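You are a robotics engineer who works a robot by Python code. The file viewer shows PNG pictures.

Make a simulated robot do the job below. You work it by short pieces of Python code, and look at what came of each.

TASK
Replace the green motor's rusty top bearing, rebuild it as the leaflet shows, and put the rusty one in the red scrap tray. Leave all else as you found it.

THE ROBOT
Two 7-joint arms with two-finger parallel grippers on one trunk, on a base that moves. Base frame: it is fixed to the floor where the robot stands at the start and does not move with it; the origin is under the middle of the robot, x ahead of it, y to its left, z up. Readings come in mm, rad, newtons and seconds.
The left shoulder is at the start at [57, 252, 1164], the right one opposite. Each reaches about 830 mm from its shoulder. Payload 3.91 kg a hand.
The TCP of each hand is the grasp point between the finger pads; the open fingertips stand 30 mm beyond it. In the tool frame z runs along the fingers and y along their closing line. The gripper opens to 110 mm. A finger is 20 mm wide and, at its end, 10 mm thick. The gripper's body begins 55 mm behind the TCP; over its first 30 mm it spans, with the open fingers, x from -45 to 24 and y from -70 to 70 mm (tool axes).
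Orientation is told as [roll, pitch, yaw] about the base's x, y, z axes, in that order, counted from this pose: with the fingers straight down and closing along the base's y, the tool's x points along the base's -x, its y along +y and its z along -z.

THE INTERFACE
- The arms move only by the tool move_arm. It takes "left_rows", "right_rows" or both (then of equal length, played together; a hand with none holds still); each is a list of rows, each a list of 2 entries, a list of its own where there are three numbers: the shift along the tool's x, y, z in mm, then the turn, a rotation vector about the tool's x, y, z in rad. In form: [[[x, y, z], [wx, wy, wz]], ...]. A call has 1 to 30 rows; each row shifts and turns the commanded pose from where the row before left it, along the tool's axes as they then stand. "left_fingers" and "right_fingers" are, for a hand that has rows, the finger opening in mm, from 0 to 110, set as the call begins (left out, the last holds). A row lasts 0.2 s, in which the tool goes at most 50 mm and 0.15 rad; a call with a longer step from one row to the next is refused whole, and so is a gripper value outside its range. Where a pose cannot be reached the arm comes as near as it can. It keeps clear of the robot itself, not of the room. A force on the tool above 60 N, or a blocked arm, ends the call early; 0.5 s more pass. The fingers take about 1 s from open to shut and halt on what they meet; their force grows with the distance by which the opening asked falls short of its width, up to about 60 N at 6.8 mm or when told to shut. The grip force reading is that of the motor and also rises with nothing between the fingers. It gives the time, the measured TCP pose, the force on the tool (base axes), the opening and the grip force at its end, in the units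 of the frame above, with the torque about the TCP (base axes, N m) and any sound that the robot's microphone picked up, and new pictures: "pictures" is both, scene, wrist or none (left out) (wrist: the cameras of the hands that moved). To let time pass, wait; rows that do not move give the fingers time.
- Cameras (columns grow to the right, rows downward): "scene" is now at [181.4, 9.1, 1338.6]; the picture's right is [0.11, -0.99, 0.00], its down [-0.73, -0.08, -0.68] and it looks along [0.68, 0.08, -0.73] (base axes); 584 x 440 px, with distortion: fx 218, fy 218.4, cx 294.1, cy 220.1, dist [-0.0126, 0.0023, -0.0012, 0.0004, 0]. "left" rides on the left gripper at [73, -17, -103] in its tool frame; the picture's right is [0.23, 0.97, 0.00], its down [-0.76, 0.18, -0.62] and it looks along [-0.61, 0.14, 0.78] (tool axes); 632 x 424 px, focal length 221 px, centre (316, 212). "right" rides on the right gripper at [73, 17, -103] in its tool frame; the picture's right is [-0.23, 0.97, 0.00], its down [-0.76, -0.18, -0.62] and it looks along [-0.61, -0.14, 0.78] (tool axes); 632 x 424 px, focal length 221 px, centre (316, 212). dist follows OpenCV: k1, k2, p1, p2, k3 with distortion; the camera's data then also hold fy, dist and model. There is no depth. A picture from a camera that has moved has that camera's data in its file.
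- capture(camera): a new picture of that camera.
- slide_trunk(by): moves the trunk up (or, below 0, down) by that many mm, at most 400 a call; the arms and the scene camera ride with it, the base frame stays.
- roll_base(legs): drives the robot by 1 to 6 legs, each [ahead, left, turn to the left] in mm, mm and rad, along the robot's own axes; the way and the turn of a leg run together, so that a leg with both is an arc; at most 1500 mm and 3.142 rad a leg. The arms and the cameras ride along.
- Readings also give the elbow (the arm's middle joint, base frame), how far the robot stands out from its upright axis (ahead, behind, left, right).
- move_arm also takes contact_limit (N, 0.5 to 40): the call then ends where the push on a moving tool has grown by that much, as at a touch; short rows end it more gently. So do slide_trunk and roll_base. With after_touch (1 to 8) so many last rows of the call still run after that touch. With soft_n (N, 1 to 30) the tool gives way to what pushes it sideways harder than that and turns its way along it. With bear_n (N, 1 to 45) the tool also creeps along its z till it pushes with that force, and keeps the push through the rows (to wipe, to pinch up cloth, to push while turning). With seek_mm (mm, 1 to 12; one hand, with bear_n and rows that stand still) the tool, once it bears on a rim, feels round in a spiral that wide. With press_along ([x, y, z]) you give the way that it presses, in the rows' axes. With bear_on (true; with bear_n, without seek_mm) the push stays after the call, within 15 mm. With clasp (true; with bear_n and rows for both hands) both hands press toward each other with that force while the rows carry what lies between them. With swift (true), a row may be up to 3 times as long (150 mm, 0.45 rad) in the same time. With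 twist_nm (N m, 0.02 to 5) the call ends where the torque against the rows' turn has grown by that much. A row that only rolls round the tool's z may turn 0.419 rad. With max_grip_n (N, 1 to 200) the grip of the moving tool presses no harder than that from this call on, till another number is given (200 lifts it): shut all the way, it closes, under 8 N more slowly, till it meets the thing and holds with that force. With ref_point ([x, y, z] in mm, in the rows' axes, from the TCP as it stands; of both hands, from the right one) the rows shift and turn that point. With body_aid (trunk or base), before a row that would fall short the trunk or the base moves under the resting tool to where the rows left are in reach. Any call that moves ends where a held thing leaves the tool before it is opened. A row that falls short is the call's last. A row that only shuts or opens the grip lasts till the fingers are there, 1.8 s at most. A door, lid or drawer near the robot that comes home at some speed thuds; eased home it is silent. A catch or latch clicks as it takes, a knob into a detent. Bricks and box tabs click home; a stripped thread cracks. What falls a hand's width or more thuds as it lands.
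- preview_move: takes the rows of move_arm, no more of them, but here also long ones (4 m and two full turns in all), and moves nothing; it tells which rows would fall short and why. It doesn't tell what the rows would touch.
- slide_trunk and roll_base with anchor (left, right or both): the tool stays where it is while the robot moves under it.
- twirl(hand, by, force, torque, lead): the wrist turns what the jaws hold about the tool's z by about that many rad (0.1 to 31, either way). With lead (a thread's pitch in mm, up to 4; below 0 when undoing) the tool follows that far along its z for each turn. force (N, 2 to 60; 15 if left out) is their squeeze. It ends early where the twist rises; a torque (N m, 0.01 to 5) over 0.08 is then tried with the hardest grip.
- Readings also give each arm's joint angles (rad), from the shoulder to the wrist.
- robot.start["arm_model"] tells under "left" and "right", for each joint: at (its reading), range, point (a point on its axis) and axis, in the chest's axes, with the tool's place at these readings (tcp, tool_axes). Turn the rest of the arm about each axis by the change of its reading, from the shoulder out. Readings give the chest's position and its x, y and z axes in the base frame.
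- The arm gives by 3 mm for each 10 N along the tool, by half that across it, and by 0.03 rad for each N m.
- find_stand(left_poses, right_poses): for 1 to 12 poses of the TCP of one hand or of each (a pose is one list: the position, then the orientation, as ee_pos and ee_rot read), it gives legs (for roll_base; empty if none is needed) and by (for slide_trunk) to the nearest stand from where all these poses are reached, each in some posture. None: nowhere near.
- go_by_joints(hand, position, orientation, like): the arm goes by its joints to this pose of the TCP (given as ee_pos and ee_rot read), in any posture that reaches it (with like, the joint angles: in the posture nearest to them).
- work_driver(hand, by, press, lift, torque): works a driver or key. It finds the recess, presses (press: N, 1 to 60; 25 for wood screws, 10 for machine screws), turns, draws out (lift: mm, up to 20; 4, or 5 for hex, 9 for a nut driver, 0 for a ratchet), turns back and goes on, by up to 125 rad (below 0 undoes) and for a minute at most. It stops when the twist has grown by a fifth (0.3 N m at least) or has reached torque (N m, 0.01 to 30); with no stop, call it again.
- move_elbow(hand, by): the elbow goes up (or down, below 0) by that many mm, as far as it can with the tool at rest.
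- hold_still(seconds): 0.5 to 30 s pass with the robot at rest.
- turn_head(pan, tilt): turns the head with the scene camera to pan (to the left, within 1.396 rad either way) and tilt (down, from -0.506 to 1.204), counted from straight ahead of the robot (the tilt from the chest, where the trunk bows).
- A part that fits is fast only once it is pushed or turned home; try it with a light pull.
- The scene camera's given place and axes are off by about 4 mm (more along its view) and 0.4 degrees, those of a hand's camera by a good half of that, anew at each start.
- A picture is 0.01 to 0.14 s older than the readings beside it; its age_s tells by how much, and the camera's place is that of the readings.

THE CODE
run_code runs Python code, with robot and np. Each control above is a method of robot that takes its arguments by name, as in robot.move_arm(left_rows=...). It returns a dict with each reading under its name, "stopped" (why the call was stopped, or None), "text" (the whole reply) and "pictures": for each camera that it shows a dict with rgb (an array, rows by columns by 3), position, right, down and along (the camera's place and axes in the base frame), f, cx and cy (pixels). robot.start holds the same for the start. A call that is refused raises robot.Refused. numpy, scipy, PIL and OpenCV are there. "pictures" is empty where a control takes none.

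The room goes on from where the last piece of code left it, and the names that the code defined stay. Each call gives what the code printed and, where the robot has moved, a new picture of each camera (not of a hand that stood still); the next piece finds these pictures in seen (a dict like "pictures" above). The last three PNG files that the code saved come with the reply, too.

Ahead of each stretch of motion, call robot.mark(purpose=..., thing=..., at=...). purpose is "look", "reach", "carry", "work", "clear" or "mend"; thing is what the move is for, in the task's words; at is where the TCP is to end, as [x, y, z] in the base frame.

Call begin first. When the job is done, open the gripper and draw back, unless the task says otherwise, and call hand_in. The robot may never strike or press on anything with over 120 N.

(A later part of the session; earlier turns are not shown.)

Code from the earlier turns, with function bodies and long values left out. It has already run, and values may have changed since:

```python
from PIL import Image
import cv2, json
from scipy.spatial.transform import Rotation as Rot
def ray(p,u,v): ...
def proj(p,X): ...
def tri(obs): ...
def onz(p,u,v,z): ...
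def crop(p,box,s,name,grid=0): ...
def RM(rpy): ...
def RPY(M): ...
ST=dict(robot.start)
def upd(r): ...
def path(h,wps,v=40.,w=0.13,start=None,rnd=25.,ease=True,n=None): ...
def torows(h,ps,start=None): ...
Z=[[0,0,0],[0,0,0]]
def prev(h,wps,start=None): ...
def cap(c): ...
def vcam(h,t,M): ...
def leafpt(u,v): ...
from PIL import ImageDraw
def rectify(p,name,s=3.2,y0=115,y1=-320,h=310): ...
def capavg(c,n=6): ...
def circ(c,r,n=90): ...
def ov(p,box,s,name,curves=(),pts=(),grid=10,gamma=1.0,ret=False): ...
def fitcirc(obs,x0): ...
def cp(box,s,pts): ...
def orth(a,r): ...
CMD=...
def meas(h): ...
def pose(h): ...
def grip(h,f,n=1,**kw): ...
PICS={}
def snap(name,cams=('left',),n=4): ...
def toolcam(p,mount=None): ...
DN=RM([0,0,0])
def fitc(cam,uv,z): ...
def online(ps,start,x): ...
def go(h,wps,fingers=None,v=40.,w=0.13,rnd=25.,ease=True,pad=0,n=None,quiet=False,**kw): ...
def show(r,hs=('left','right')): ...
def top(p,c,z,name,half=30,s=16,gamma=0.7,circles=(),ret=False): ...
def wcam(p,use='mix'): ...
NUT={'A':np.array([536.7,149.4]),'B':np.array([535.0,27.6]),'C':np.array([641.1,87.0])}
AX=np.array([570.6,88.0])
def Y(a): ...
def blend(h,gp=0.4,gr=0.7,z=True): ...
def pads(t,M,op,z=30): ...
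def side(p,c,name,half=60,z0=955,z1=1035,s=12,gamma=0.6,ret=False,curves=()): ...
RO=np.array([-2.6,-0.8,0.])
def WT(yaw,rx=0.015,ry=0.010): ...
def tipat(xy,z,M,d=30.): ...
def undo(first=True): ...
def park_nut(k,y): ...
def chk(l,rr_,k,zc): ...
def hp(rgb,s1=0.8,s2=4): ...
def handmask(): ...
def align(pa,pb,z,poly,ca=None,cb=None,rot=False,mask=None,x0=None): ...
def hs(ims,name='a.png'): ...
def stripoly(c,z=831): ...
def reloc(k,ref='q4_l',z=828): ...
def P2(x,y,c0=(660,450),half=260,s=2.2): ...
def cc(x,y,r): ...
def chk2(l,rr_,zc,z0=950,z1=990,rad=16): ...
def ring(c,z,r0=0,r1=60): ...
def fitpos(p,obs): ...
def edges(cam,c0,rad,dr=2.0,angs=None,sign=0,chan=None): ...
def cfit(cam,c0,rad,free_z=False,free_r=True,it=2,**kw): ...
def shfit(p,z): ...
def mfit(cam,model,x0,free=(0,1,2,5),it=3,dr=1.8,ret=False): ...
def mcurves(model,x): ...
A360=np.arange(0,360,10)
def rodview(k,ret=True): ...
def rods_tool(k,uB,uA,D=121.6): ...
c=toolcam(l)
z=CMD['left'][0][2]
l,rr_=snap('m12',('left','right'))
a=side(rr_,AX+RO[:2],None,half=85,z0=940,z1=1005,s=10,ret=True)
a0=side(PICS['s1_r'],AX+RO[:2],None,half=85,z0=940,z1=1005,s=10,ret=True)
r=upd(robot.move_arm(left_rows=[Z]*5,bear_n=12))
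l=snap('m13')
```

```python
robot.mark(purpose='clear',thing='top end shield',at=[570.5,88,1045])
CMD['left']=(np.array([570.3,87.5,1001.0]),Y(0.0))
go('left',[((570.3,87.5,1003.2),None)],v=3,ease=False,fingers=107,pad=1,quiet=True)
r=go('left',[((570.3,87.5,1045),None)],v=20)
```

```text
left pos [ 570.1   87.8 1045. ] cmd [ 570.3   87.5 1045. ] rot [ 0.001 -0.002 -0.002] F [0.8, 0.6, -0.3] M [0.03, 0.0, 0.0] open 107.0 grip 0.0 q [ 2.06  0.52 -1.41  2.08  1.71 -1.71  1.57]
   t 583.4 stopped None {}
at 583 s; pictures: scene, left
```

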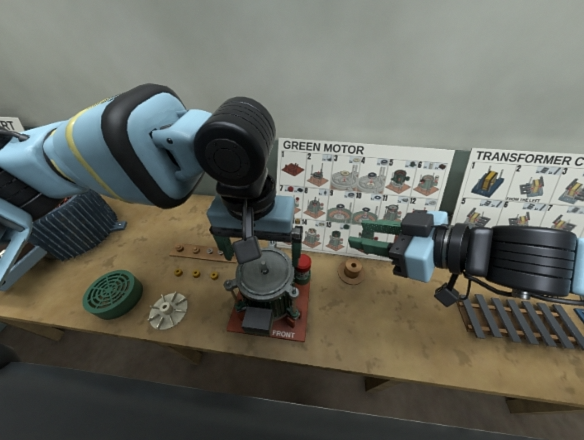

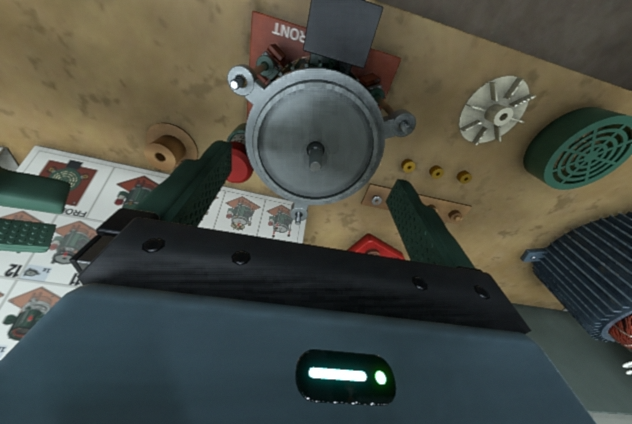

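```python
robot.mark(purpose='reach',thing='small washer',at=[691.5,225,866])
r=go('left',[((675,215,1040),DN),((691.3,225,940),DN),((691.3,225,875),DN)],v=42,rnd=30,fingers=22)
l=snap('x0')
WM=[((0,0,0),8,A360,-1)]
c=toolcam(l);print(cfit(c,(0,0,36),8,sign=-1,dr=2.5,it=3))
for k,z in [('p5_l',28.5),('p6_l',53.5),('q5_l',53),('r4_l',53)]:print(k,cfit(toolcam(PICS[k]),(0,0,z),8,sign=-1,dr=2.5,it=3))
hs([ov(c,(290,145,340,195),14,None,gamma=0.8,ret=True,curves=[circ((0,0,36),8,30)],grid=5),ov(toolcam(PICS['p5_l']),(290,145,340,195),14,None,gamma=0.8,ret=True,curves=[circ((0,0,28.5),8,30)],grid=5)])
```

```text
left pos [692.4 226.5 875.1] cmd [691.3 225.  875. ] rot [0.003 0.002 0.   ] F [0.1, 0.9, 0.9] M [-0.01, 0.0, -0.01] open 30.0 grip 0.0 q [ 1.78  0.76 -1.57  1.71  1.4  -1.45  0.96]
   t 585.9 stopped None {}
(array([-0.57, -2.72, 36.  ]), np.float64(8.23), 0.05, 60)
p5_l (array([-0.68,  0.38, 28.5 ]), np.float64(7.92), 0.3, 60)
p6_l (array([-2.28, -0.65, 53.5 ]), np.float64(8.15), 0.1, 60)
q5_l (array([ 0.71,  0.02, 53.  ]), np.float64(7.97), 0.1, 60)
r4_l (array([ 0.68, -1.18, 53.  ]), np.float64(7.98), 0.06, 60)
at 586 s; pictures: scene, left, a.png
```

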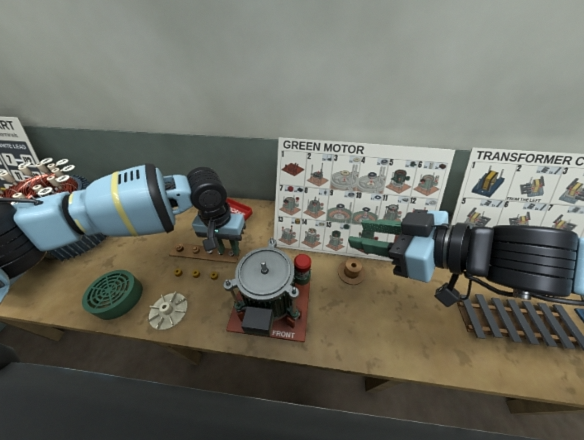

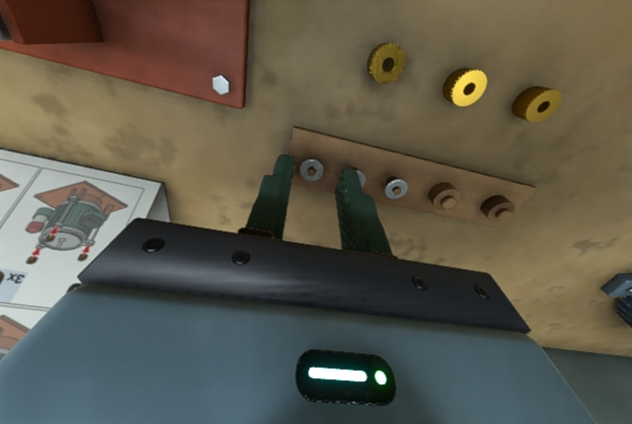

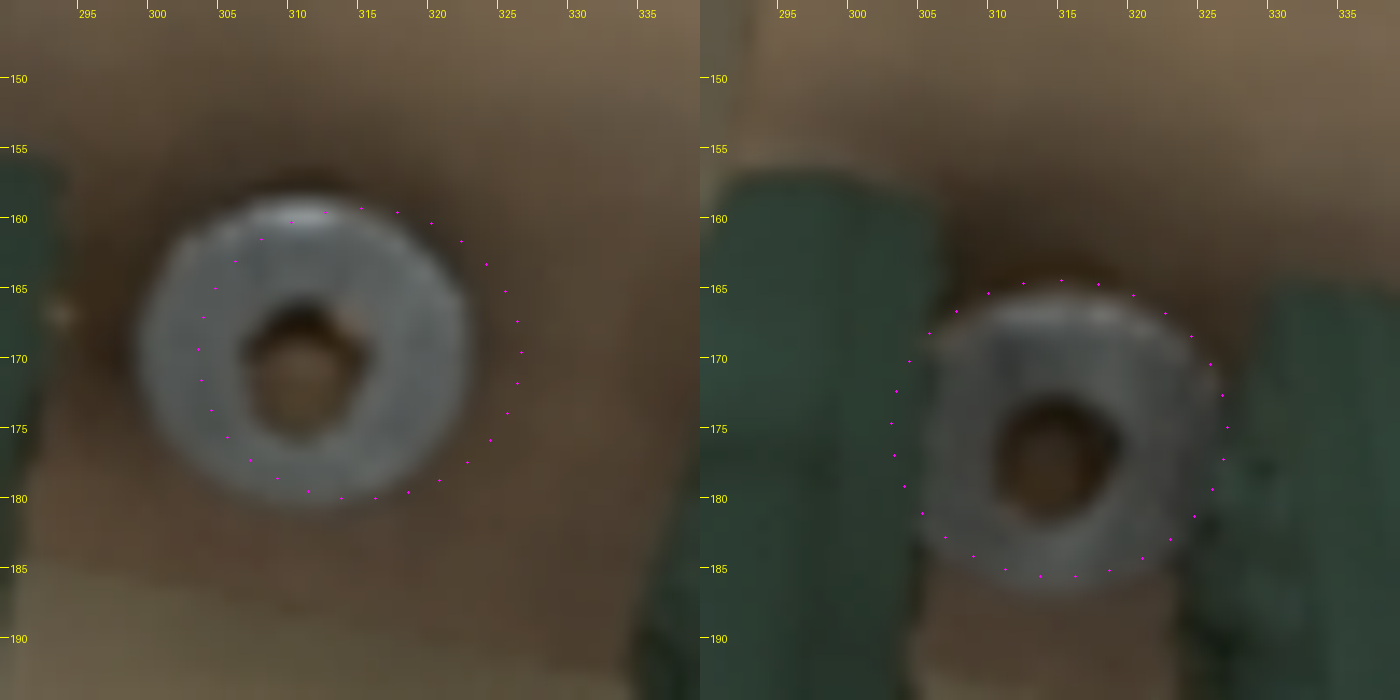

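```python
r=go('left',[((691.7,222.8,871),DN),((691.7,222.8,865.8),DN)],v=2.5,rnd=1,fingers=22,contact_limit=2.5,ease=False)
l=snap('x1')
c=toolcam(l);print(cfit(c,(0,0,27),8,sign=-1,dr=2.,it=3))
ov(c,(290,150,340,200),14,'a.png',gamma=0.8,curves=[circ((0,0,27),8,30)],grid=5)
```

```text
left pos [692.4 223.2 864.6] cmd [691.7 222.8 865.8] rot [0.003 0.001 0.   ] F [0.3, -1.6, -0.1] M [-0.01, 0.01, -0.02] open 22.3 grip 0.0 q [ 1.76  0.75 -1.57  1.7   1.38 -1.44  0.97]
   t 587.3 stopped None {}
(array([-0.92,  0.76, 27.  ]), np.float64(8.27), 0.05, 60)
at 587 s; pictures: scene, left, a.png
```

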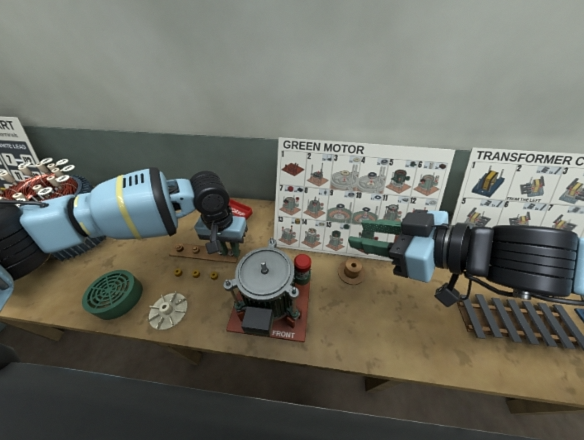

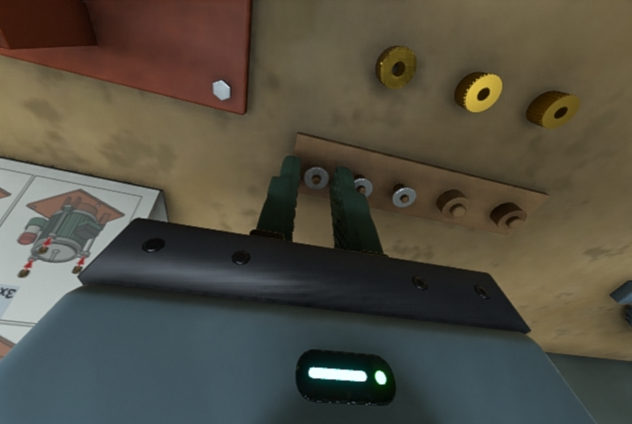

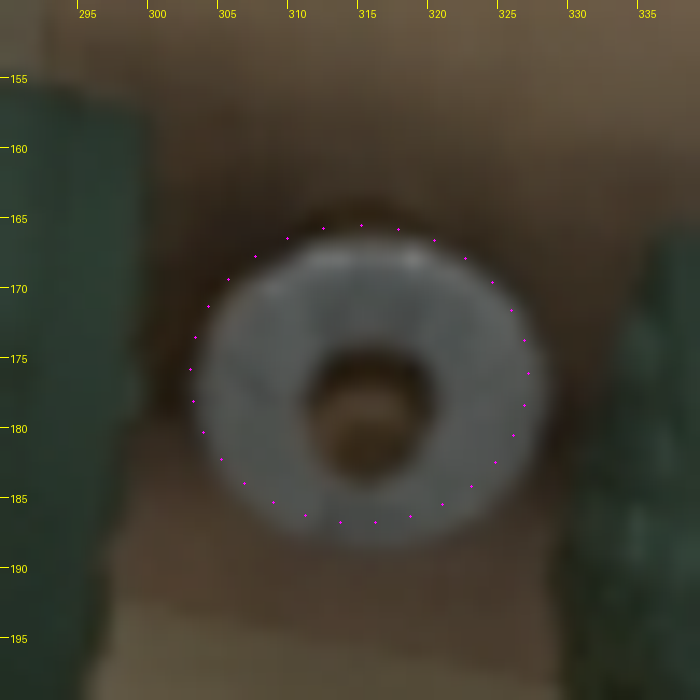

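```python
r=go('left',[((691.9,223.3,865.9),DN)],v=2,ease=False,quiet=True)
grip('left',0,max_grip_n=7)
snap('x2')
robot.mark(purpose='carry',thing='small washer',at=[535.2,27.3,1004])
t=CMD['left'][0].copy()
go('left',[(t+[0,0,9],None)],v=2.3,ease=False)
l=snap('x3')
an=list(range(-50,51,5))+list(range(130,231,5))
for k in('x2_l','x3_l'):print(cfit(toolcam(PICS[k]),(0,0,26.5),8.2,sign=-1,dr=1.5,it=3,angs=an),cfit(toolcam(PICS[k]),(0,0,26.5),3.2,sign=1,dr=1.2,it=3))
hs([ov(toolcam(PICS[k]),(290,150,340,200),14,None,gamma=0.8,ret=True,curves=[circ((0,0,26.5),8,30)],grid=5) for k in('x2_l','x3_l')])
```

```text
left pos [693. 225. 865.] cmd [691.9 223.3 865.9] rot [ 0.004 -0.001  0.   ] F [0.0, -0.6, -0.1] M [0.0, 0.01, -0.03] open 14.4 grip 6.6 q [ 1.76  0.75 -1.57  1.7   1.38 -1.44  0.96]
   t 589.1 stopped None {'left_mean force': [-0.06, -0.35, 0.03], 'right_mean force': [-0.06, -0.05, 0.11]}
left pos [693.5 224.3 873.2] cmd [691.9 223.3 874.9] rot [ 0.004 -0.001  0.   ] F [-0.8, -0.5, -0.3] M [0.0, 0.0, -0.01] open 14.4 grip 7.0 q [ 1.78  0.75 -1.56  1.71  1.39 -1.45  0.97]
   t 590.4 stopped None {}
(array([-0.14,  0.25, 26.5 ]), np.float64(8.31), 0.06, 42) (array([-0.39,  0.01, 26.5 ]), np.float64(3.28), 0.15, 60)
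(array([ 0.06,  0.02, 26.5 ]), np.float64(8.18), 0.1, 41) (array([-0.35,  0.1 , 26.5 ]), np.float64(3.34), 0.1, 60)
at 590 s; pictures: scene, left, a.png
```

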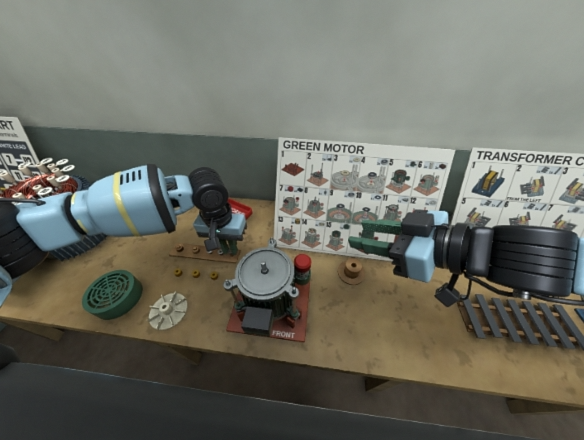

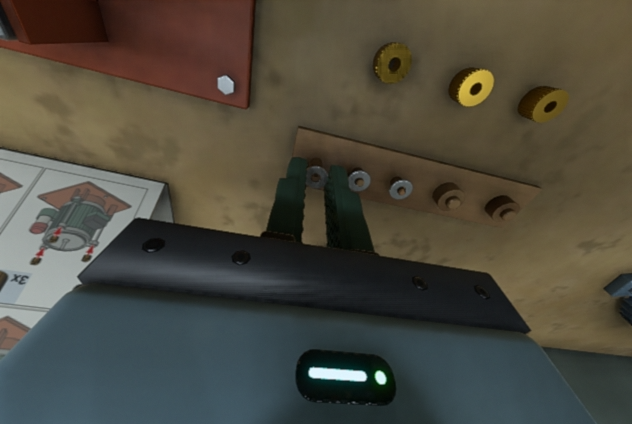

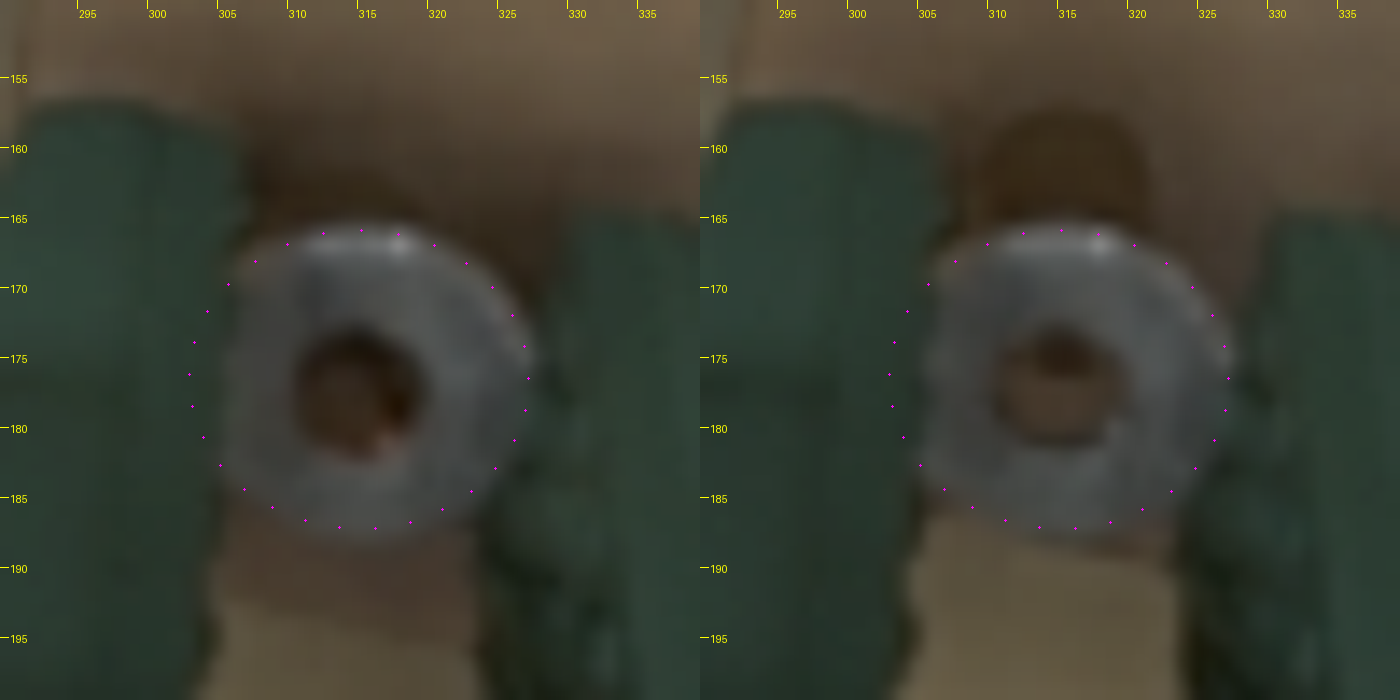

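```python
def wchk(name,k,zw=26.5,w=(0,0),z0=968,z1=1004,rad=8):
    l,rr_=snap(name,('left','right'));t,M=CMD['left'];c=toolcam(l)
    a=side(rr_,NUT[k]+RO[:2],None,half=20,z0=z0,z1=z1,s=20,ret=True,curves=pads(t+RO,M,ST['left_opening']))
    zr=t[2]-987.3
    b=ov(c,(292,140,338,195),(z1-z0)*20/55,None,gamma=0.7,ret=True,curves=[circ((*w,zw),rad,30),circ((*w,zr),2.6,14),circ((*w,t[2]-973),9,36),circ((*w,t[2]-973),4,20)],grid=5)
    hs([a,b]);return c
r=go('left',[((688,220,950),None),((650,170,1052),Y(0.25)),((535.2,27.3,1052),Y(0.62)),((535.2,27.3,1019),Y(0.62))],v=38,rnd=25)
c=wchk('x4','B',w=(-0.2,0.05))
```

```text
left pos [ 535.2   27.5 1017. ] cmd [ 535.2   27.3 1019. ] rot [-0.001  0.004  0.62 ] F [0.1, -0.5, 0.4] M [0.03, 0.01, 0.02] open 14.4 grip 7.6 q [ 2.04  0.34 -1.48  2.09  1.66 -1.64  2.37]
   t 593.4 stopped None {}
at 593 s; pictures: scene, left, a.png
```

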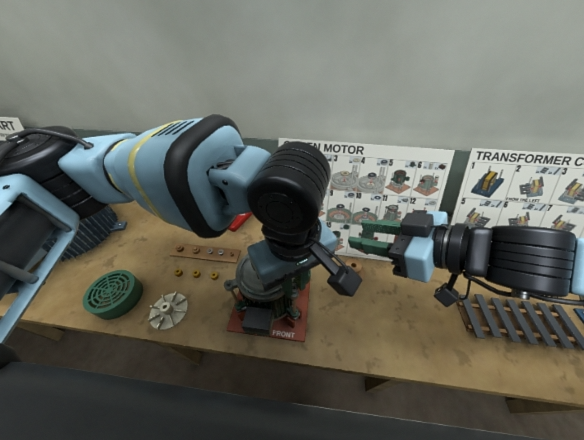

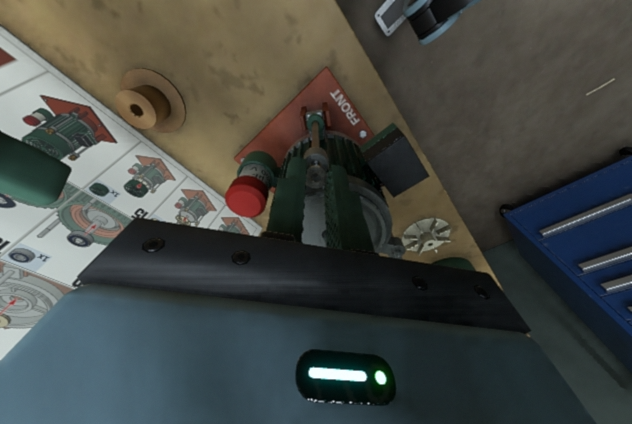

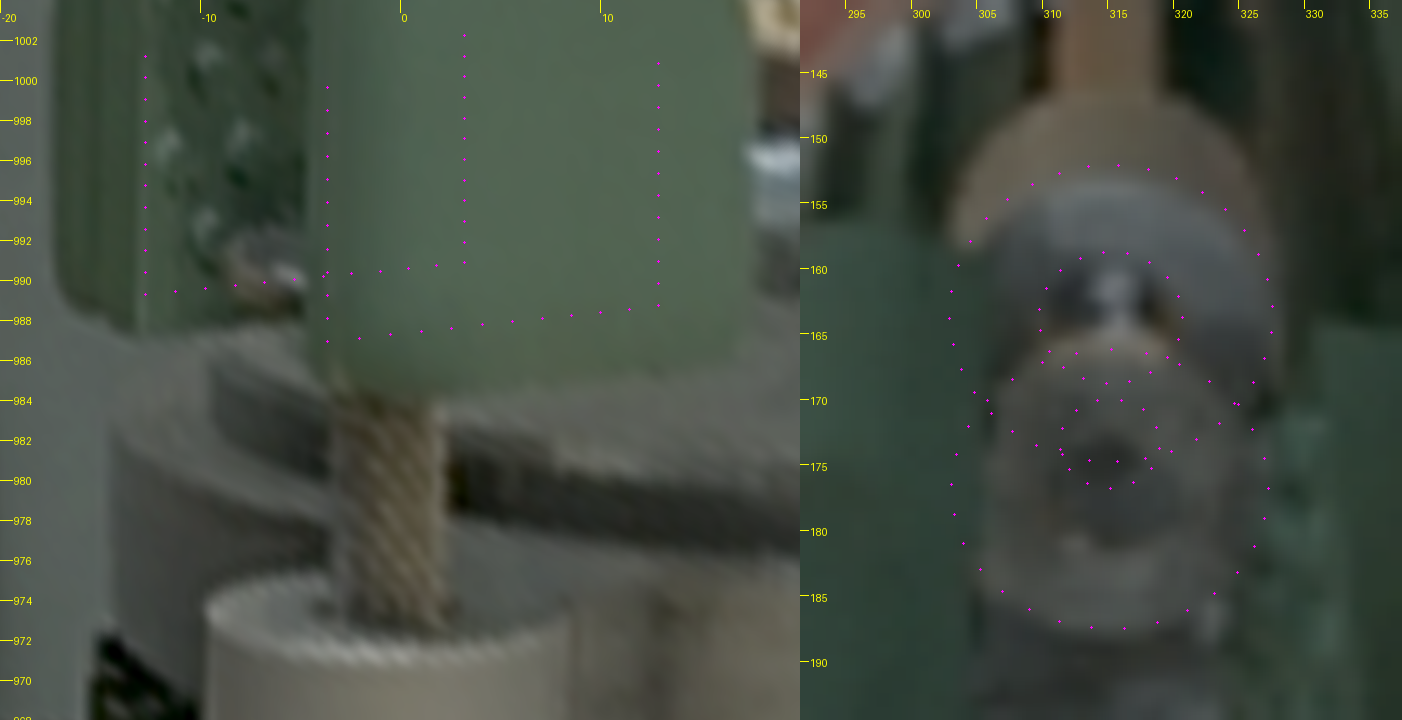

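```python
r=go('left',[((535.4,27.3,1013.5),None)],v=1.0,ease=False,contact_limit=1.8)
c=wchk('x5','B',w=(-0.2,0.05))
```

```text
left pos [ 536.4   28.1 1013.8] cmd [ 535.4   27.3 1013.8] rot [-0.001  0.004  0.62 ] F [0.0, -0.4, -0.5] M [-0.03, -0.02, 0.0] open 14.4 grip 7.0 q [ 2.03  0.34 -1.48  2.09  1.66 -1.64  2.37]
   t 595.0 stopped stopped in row 6 (left hand): the force on the tool changed by as much as was asked; the commanded pose now lies on the row's line, as far along as the tool got {}
at 595 s; pictures: scene, a.png
```

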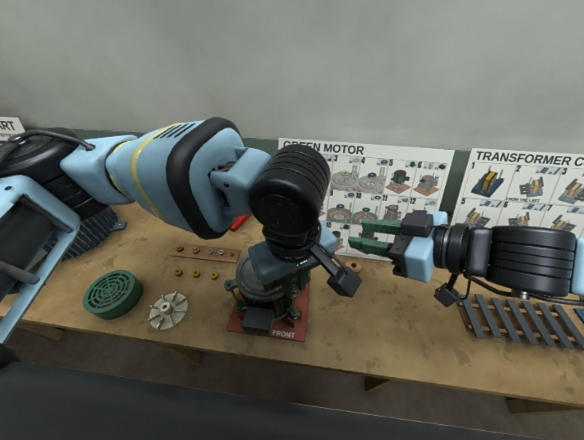

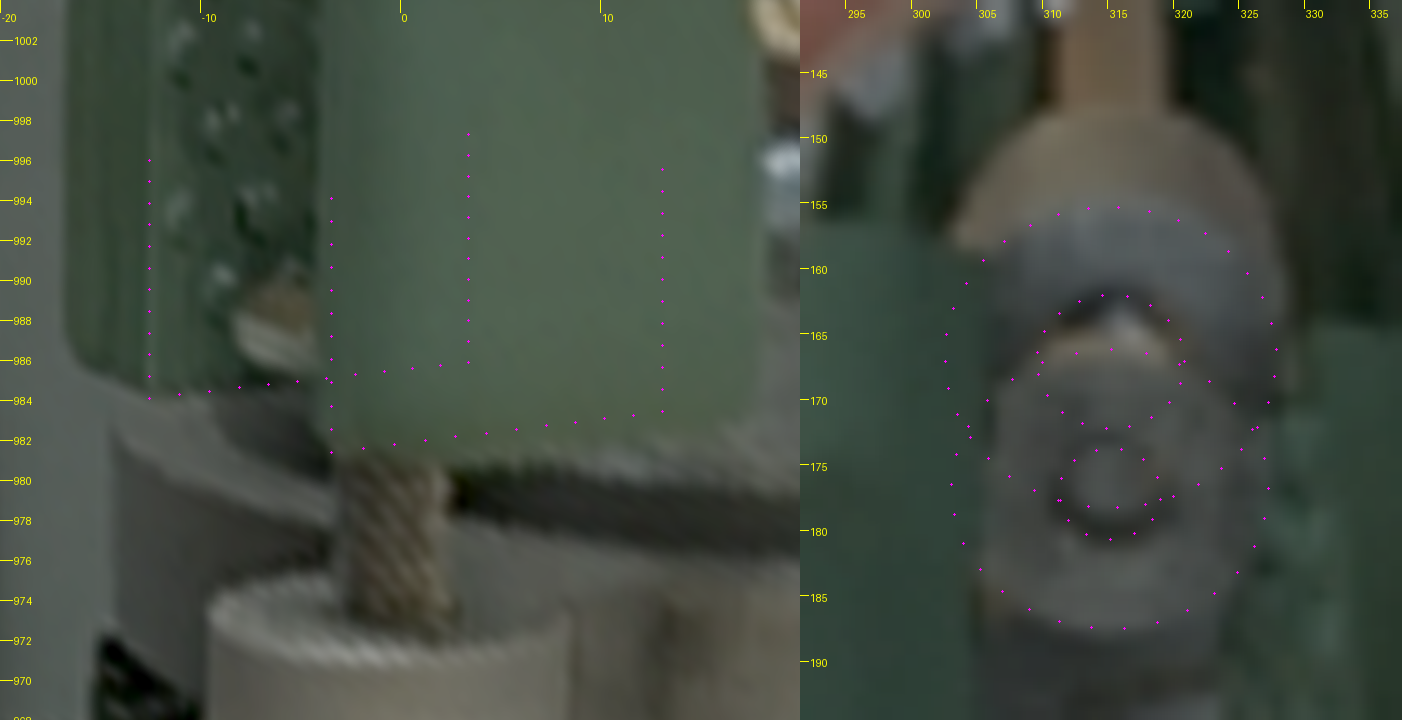

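```python
r=go('left',[((535.3,27.2,1009.5),None)],v=1.0,ease=False,contact_limit=2.5)
c=wchk('x6','B',w=(-0.2,0.05))
```

```text
left pos [ 536.8   27.8 1013.5] cmd [ 535.4   27.3 1013.5] rot [-0.001  0.004  0.62 ] F [-0.5, -0.8, 0.7] M [0.0, 0.01, 0.03] open 14.4 grip 6.9 q [ 2.03  0.34 -1.48  2.09  1.66 -1.64  2.37]
   t 596.0 stopped stopped in row 2 (left hand): the force on the tool changed by as much as was asked; the commanded pose now lies on the row's line, as far along as the tool got {}
at 596 s; pictures: scene, a.png
```

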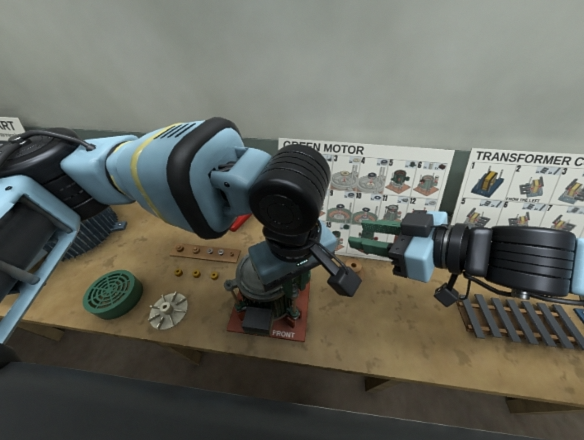

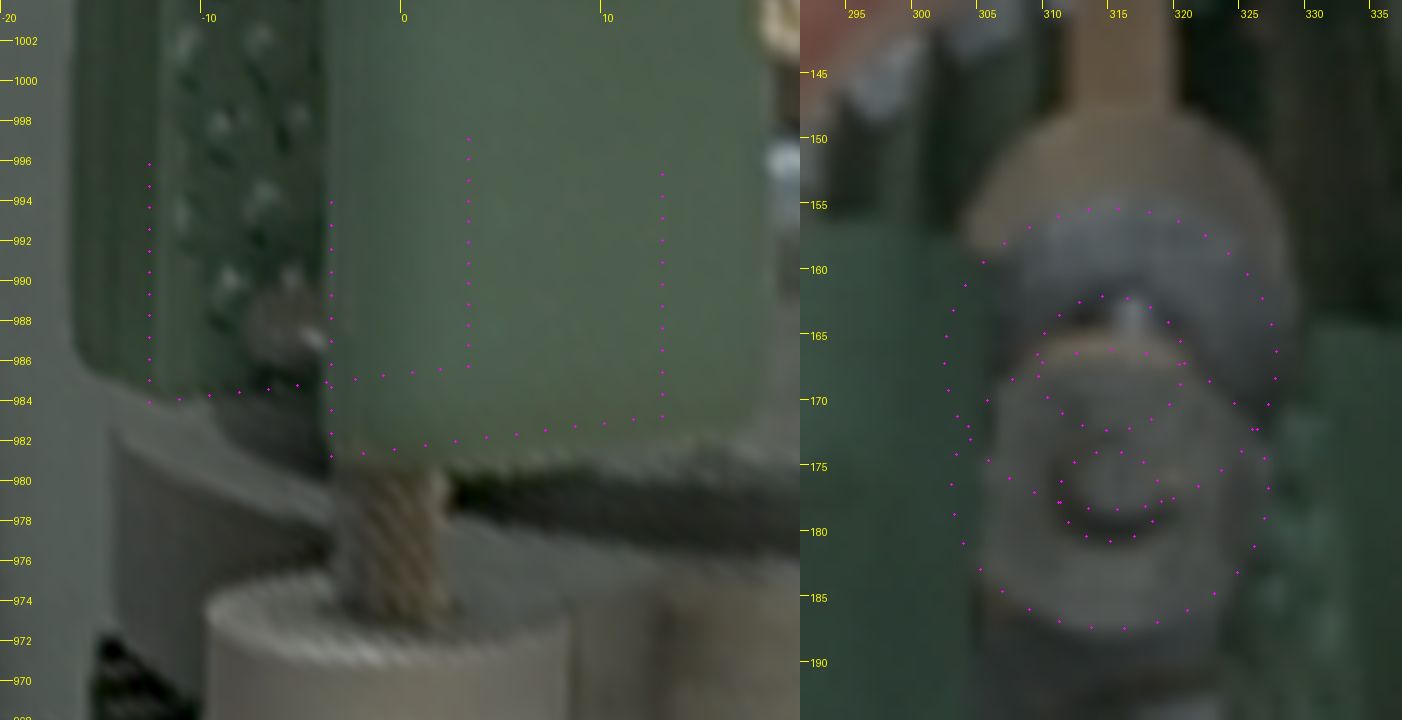

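```python
def enh(p,box,s,lo=None,hi=None):
    a=cv2.resize(p['rgb'][box[1]-2:box[3]+2,box[0]-2:box[2]+2].astype(np.float32),None,fx=s,fy=s,interpolation=cv2.INTER_CUBIC)[2*s:-2*s,2*s:-2*s]
    lo=np.percentile(a,1) if lo is None else lo;hi=np.percentile(a,99) if hi is None else hi
    im=Image.fromarray((np.clip((a-lo)/(hi-lo),0,1)*255).astype(np.uint8));d=ImageDraw.Draw(im)
    for u in range((box[0]//5+1)*5,box[2],5):
        x=(u+.5-box[0])*s; d.line([(x,0),(x,8)],fill=(255,255,0)); d.text((x+2,8),str(u),fill=(255,255,0))
    for v in range((box[1]//5+1)*5,box[3],5):
        y=(v+.5-box[1])*s; d.line([(0,y),(8,y)],fill=(255,255,0)); d.text((10,y-4),str(v),fill=(255,255,0))
    return im
snap('x6b',n=10)
hs([enh(PICS[k],(300,142,332,192),15,10,90) for k in('x4_l','x5_l','x6b_l','w6_l')])
```

```text
at 596 s; pictures: a.png
```

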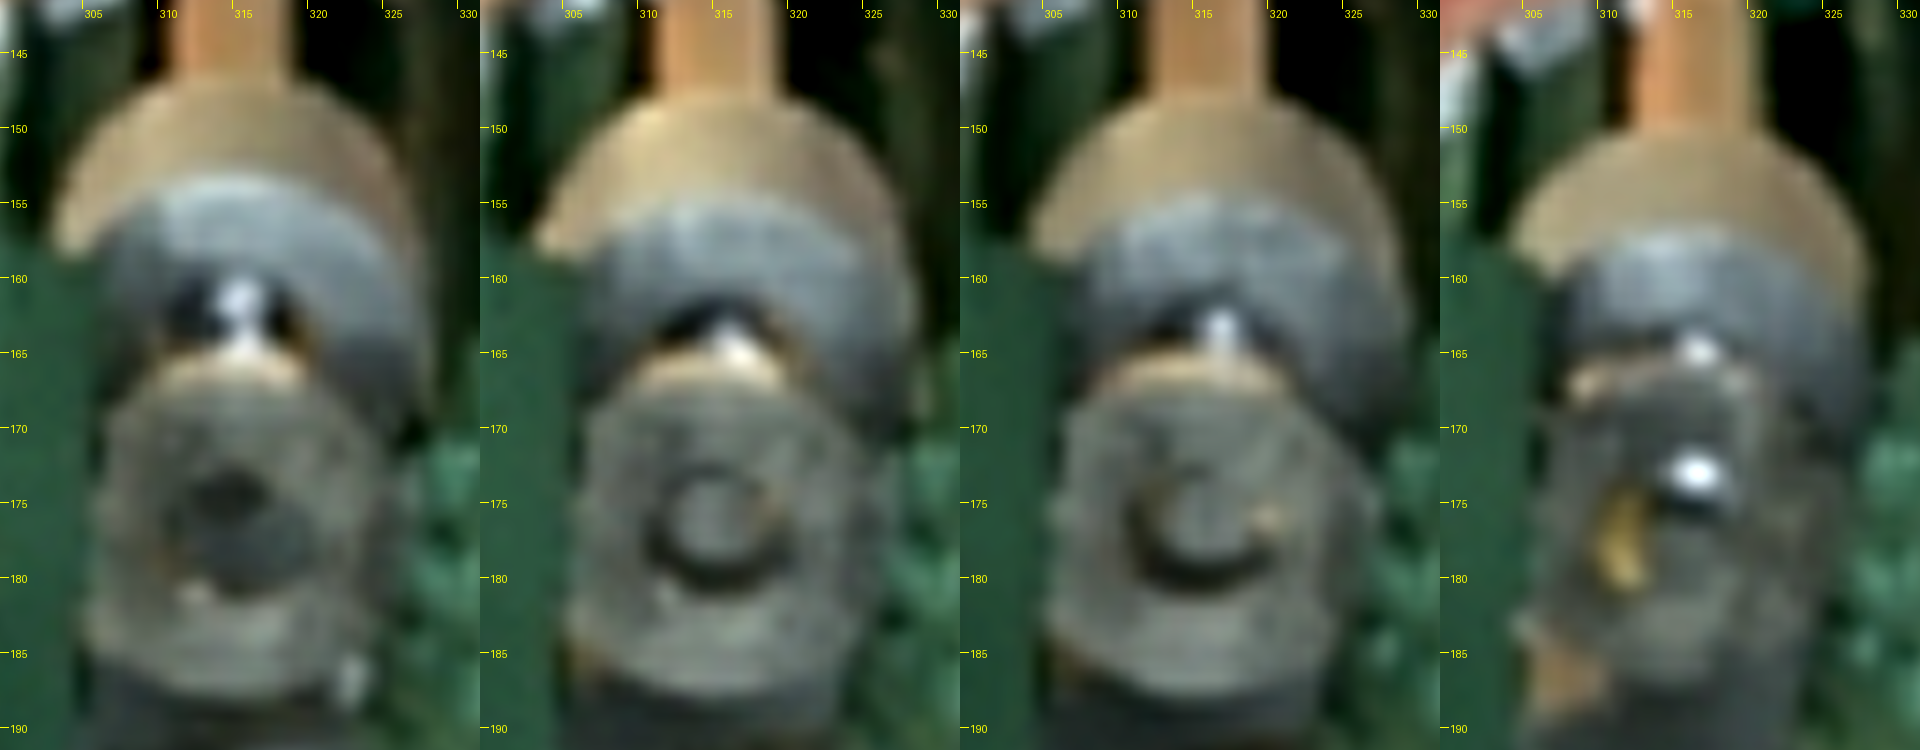

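```python
t=CMD['left'][0].copy()
r=go('left',[(t+[-0.7,0.1,0],None),(t+[-0.7,0.1,-4],None)],v=0.6,rnd=0.1,ease=False,contact_limit=2.5)
c=wchk('x7','B',w=(-0.2,0.05))
hs([enh(PICS[k],(300,142,332,192),15,10,90) for k in('x6b_l','x7_l')],'b.png')
```

```text
left pos [ 535.    27.5 1010. ] cmd [ 534.7   27.4 1009.5] rot [-0.001  0.004  0.62 ] F [0.6, -0.1, -1.2] M [0.04, -0.02, -0.06] open 14.4 grip 7.3 q [ 2.03  0.34 -1.49  2.09  1.65 -1.63  2.37]
   t 597.9 stopped None {}
at 598 s; pictures: scene, left, a.png, b.png
```

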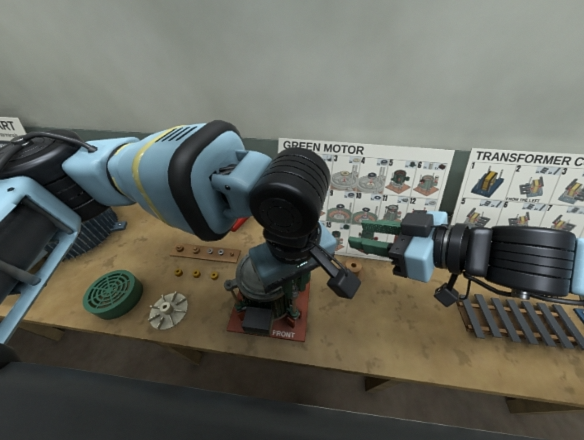

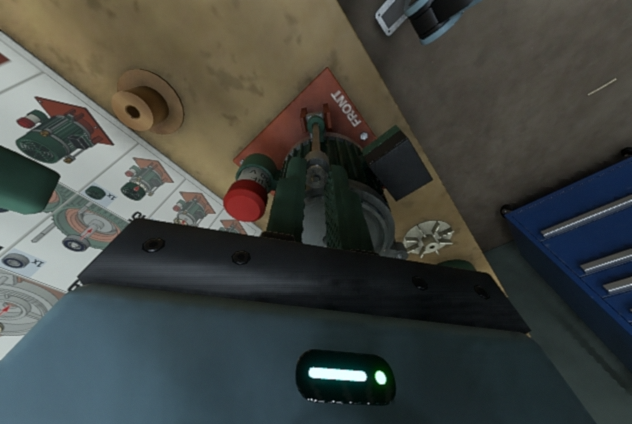

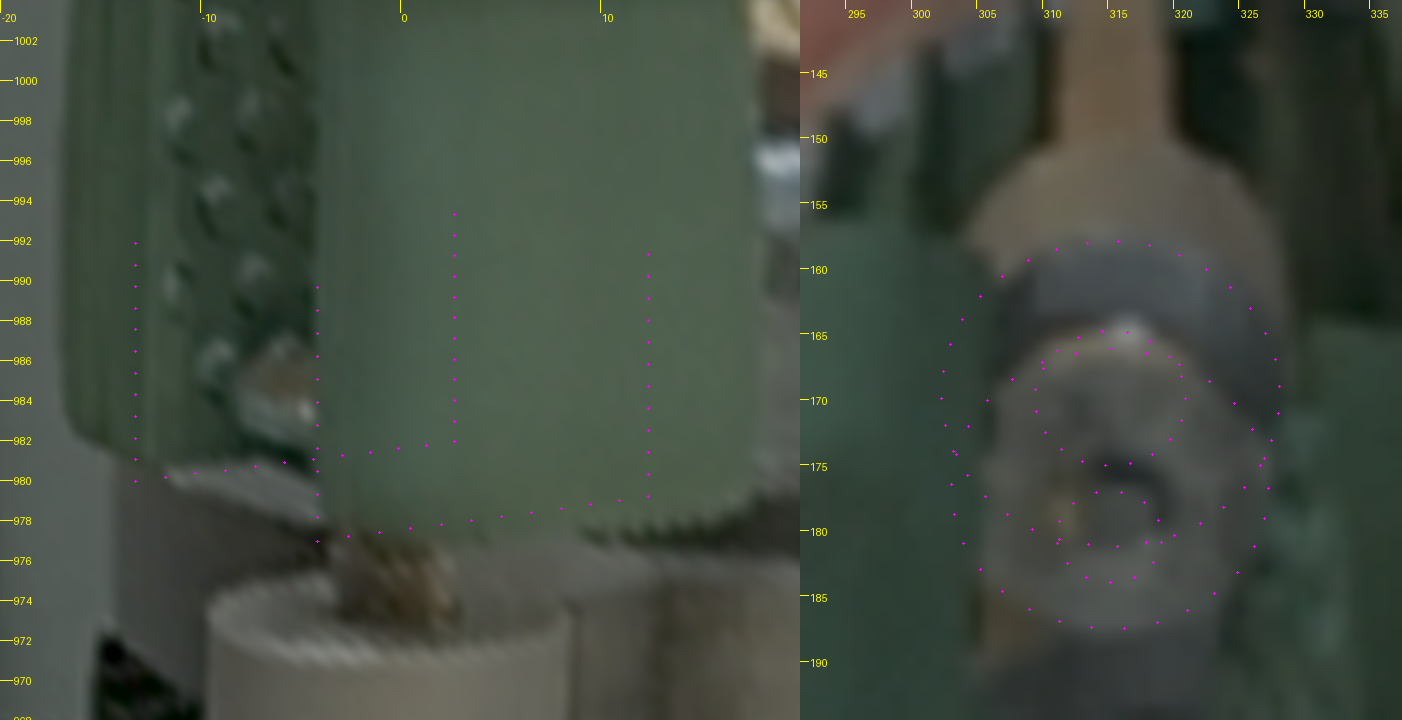

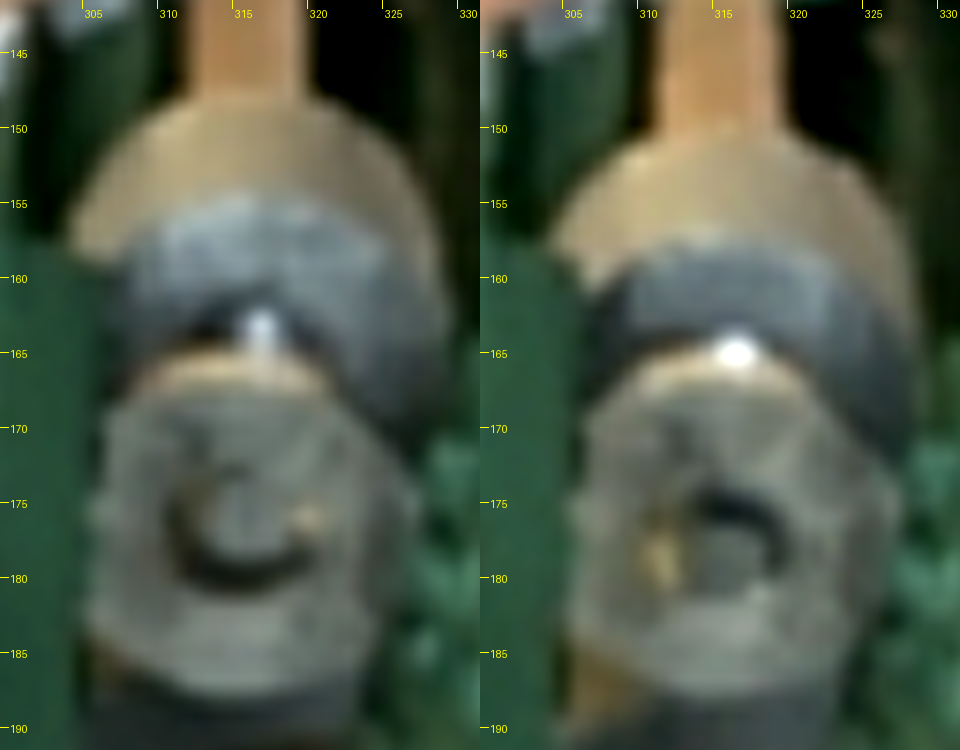

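```python
t=CMD['left'][0].copy()
r=go('left',[((t[0],t[1],1003.0),None)],v=1.3,ease=False,contact_limit=2.5)
c=wchk('x8','B',w=(-0.2,0.05))
```

```text
left pos [ 536.1   27.9 1003.6] cmd [ 534.7   27.4 1003.6] rot [-0.001  0.004  0.62 ] F [0.0, -0.4, 1.3] M [0.03, -0.01, 0.02] open 14.4 grip 6.7 q [ 2.02  0.34 -1.5   2.09  1.63 -1.63  2.37]
   t 599.9 stopped stopped in row 6 (left hand): the force on the tool changed by as much as was asked; the commanded pose now lies on the row's line, as far along as the tool got {}
at 600 s; pictures: scene, left, a.png
```

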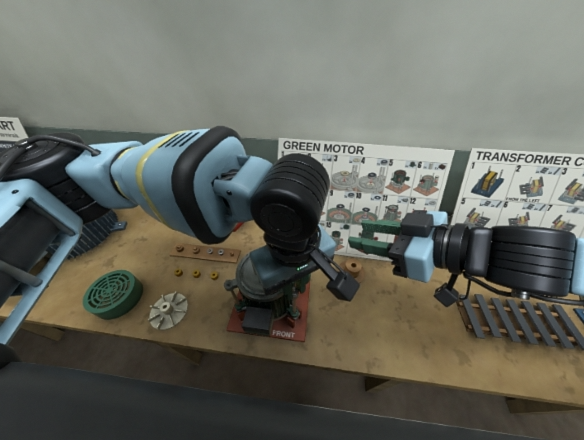

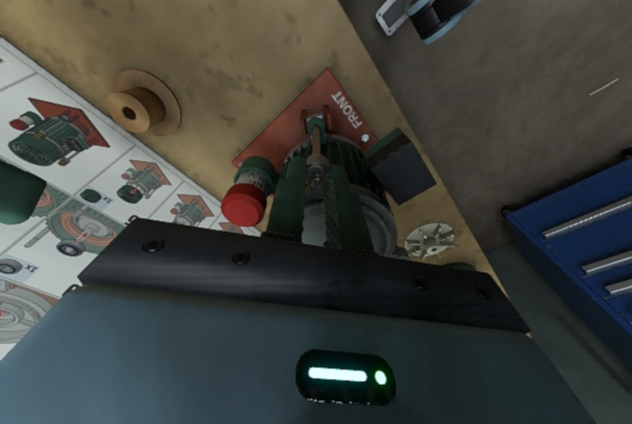

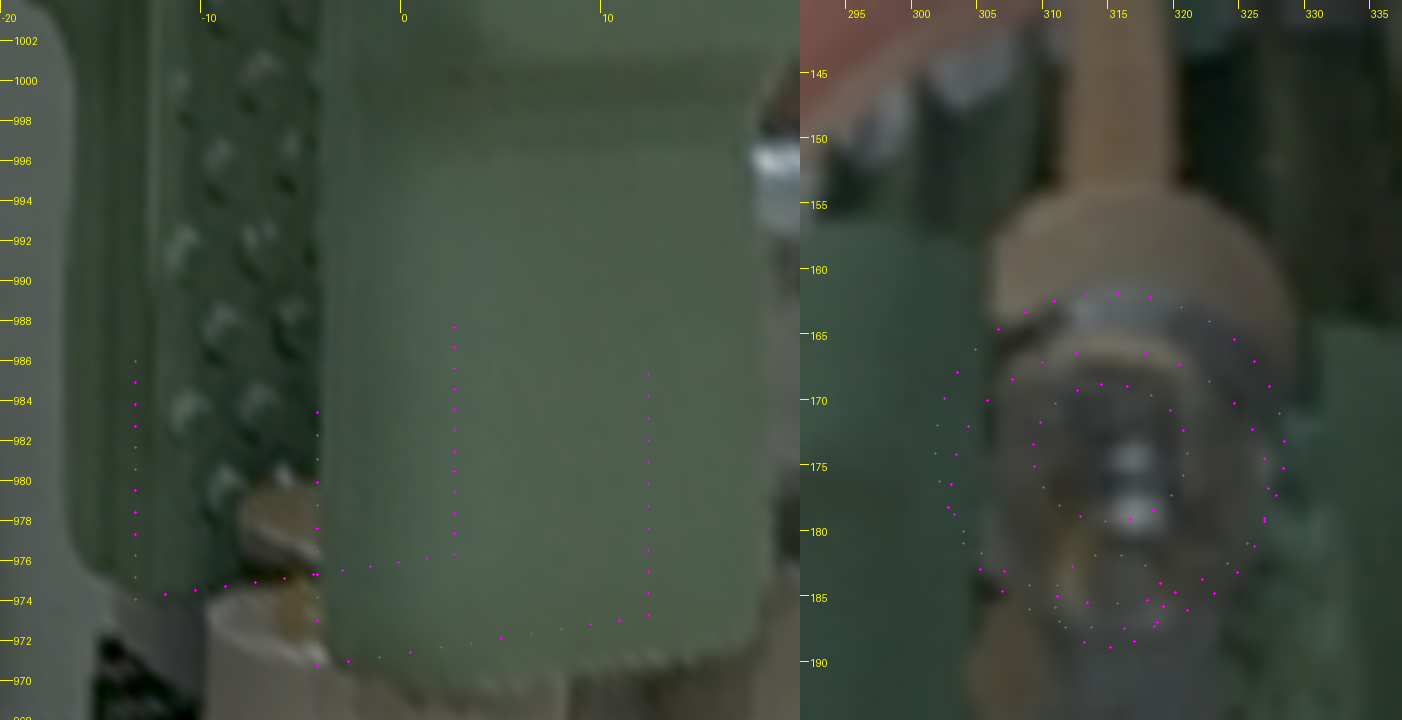

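```python
robot.mark(purpose='clear',thing='small washer',at=[535,27.4,1045])
t=CMD['left'][0].copy()
go('left',[(t+[0,0,0.6],None)],v=2,ease=False,fingers=22,pad=2)
go('left',[(t+[0.3,0,40],None)],v=20,quiet=True)
c=wchk('x9','B',z0=960,z1=996)
```

```text
left pos [ 536.1   27.9 1003.7] cmd [ 534.7   27.4 1004.2] rot [-0.001  0.004  0.62 ] F [0.1, 0.3, 0.7] M [0.01, 0.01, -0.01] open 22.5 grip 0.1 q [ 2.02  0.34 -1.5   2.09  1.63 -1.63  2.37]
   t 600.9 stopped None {'left_mean force': [-0.02, 0.15, 0.44], 'right_mean force': [-0.22, -0.22, 0.11]}
at 602 s; pictures: scene, left, a.png
```

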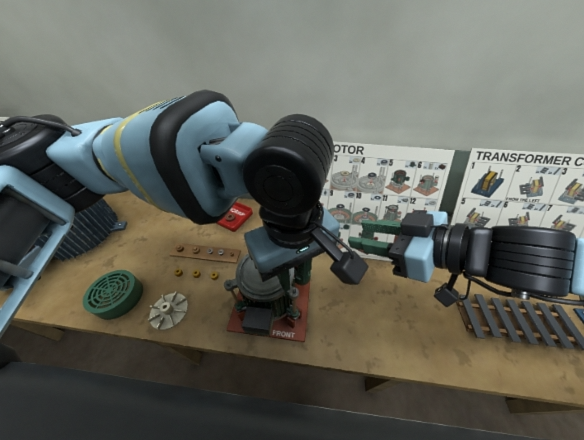

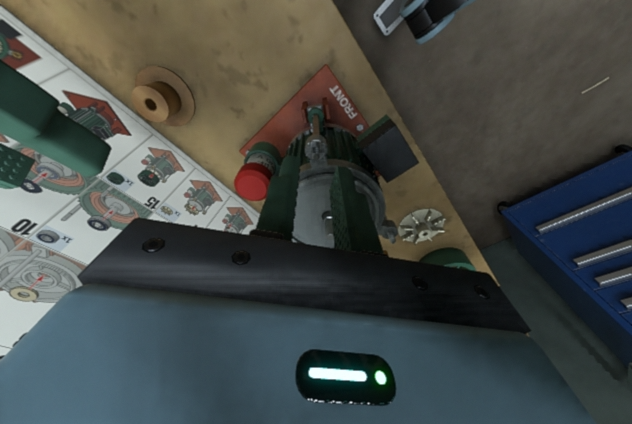

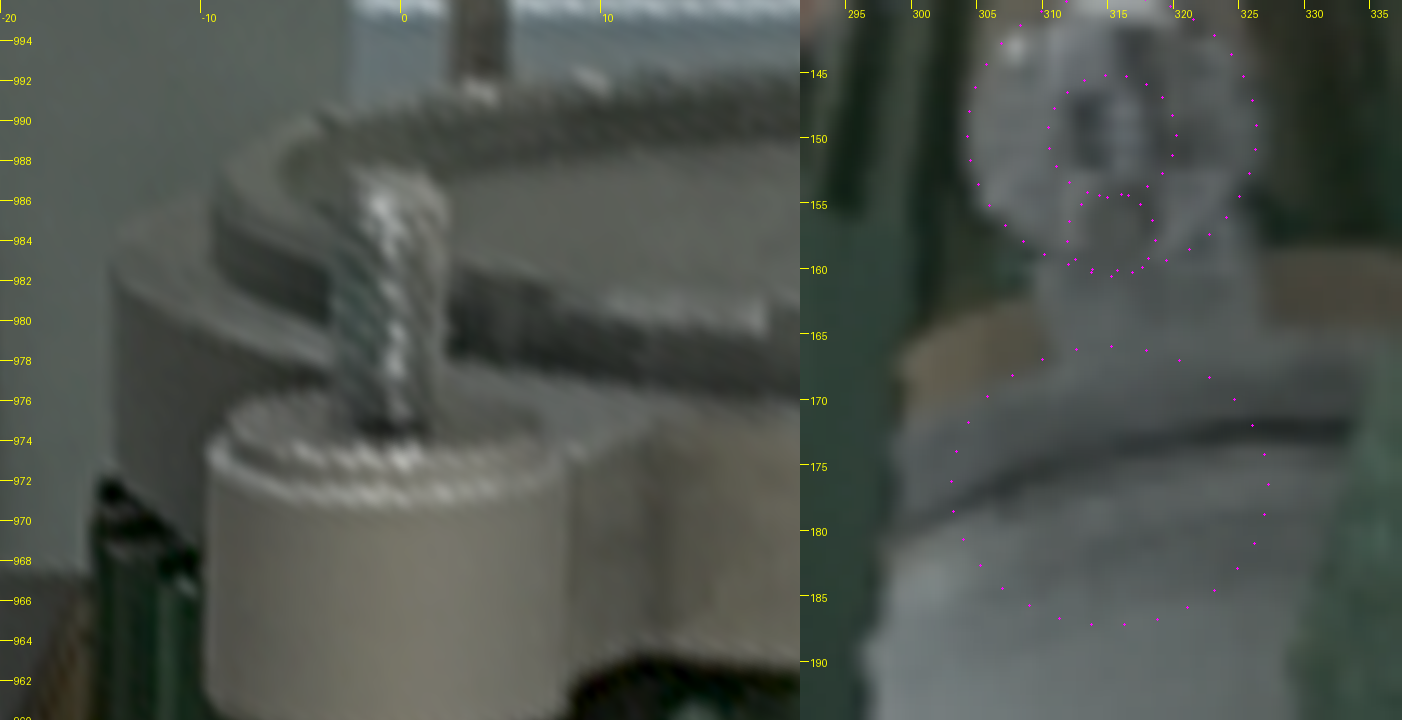

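```python
c=toolcam(PICS['x3_l']);print(cfit(c,(-1.2,32,35),8,sign=-1,dr=2.5,it=3),cfit(c,(-2,64,35),8,sign=-1,dr=2.5,it=3))
robot.mark(purpose='reach',thing='small washer',at=[692.6,255.5,866])
r=go('left',[((640,165,1050),Y(0.25)),((692.4,255.3,950),DN),((692.4,255.3,874),DN)],v=42,rnd=30)
l=snap('y0')
c=toolcam(l);print(cfit(c,(0,0,35),8,sign=-1,dr=2.5,it=3))
ov(c,(290,145,340,195),14,'a.png',gamma=0.8,curves=[circ((0,0,35),8,30)],grid=5)
```

```text
(array([-0.84, 31.85, 35.  ]), np.float64(8.18), 0.1, 60) (array([-0.66, 64.44, 35.  ]), np.float64(8.19), 0.05, 60)
left pos [693.2 255.7 873.3] cmd [692.4 255.3 874. ] rot [0.003 0.001 0.001] F [-0.1, 0.0, 0.4] M [0.01, -0.01, 0.0] open 22.5 grip 0.1 q [ 1.74  0.82 -1.53  1.71  1.39 -1.46  0.9 ]
   t 604.8 stopped None {}
(array([-0.53, -0.18, 35.  ]), np.float64(8.14), 0.1, 60)
at 605 s; pictures: scene, left, a.png
```

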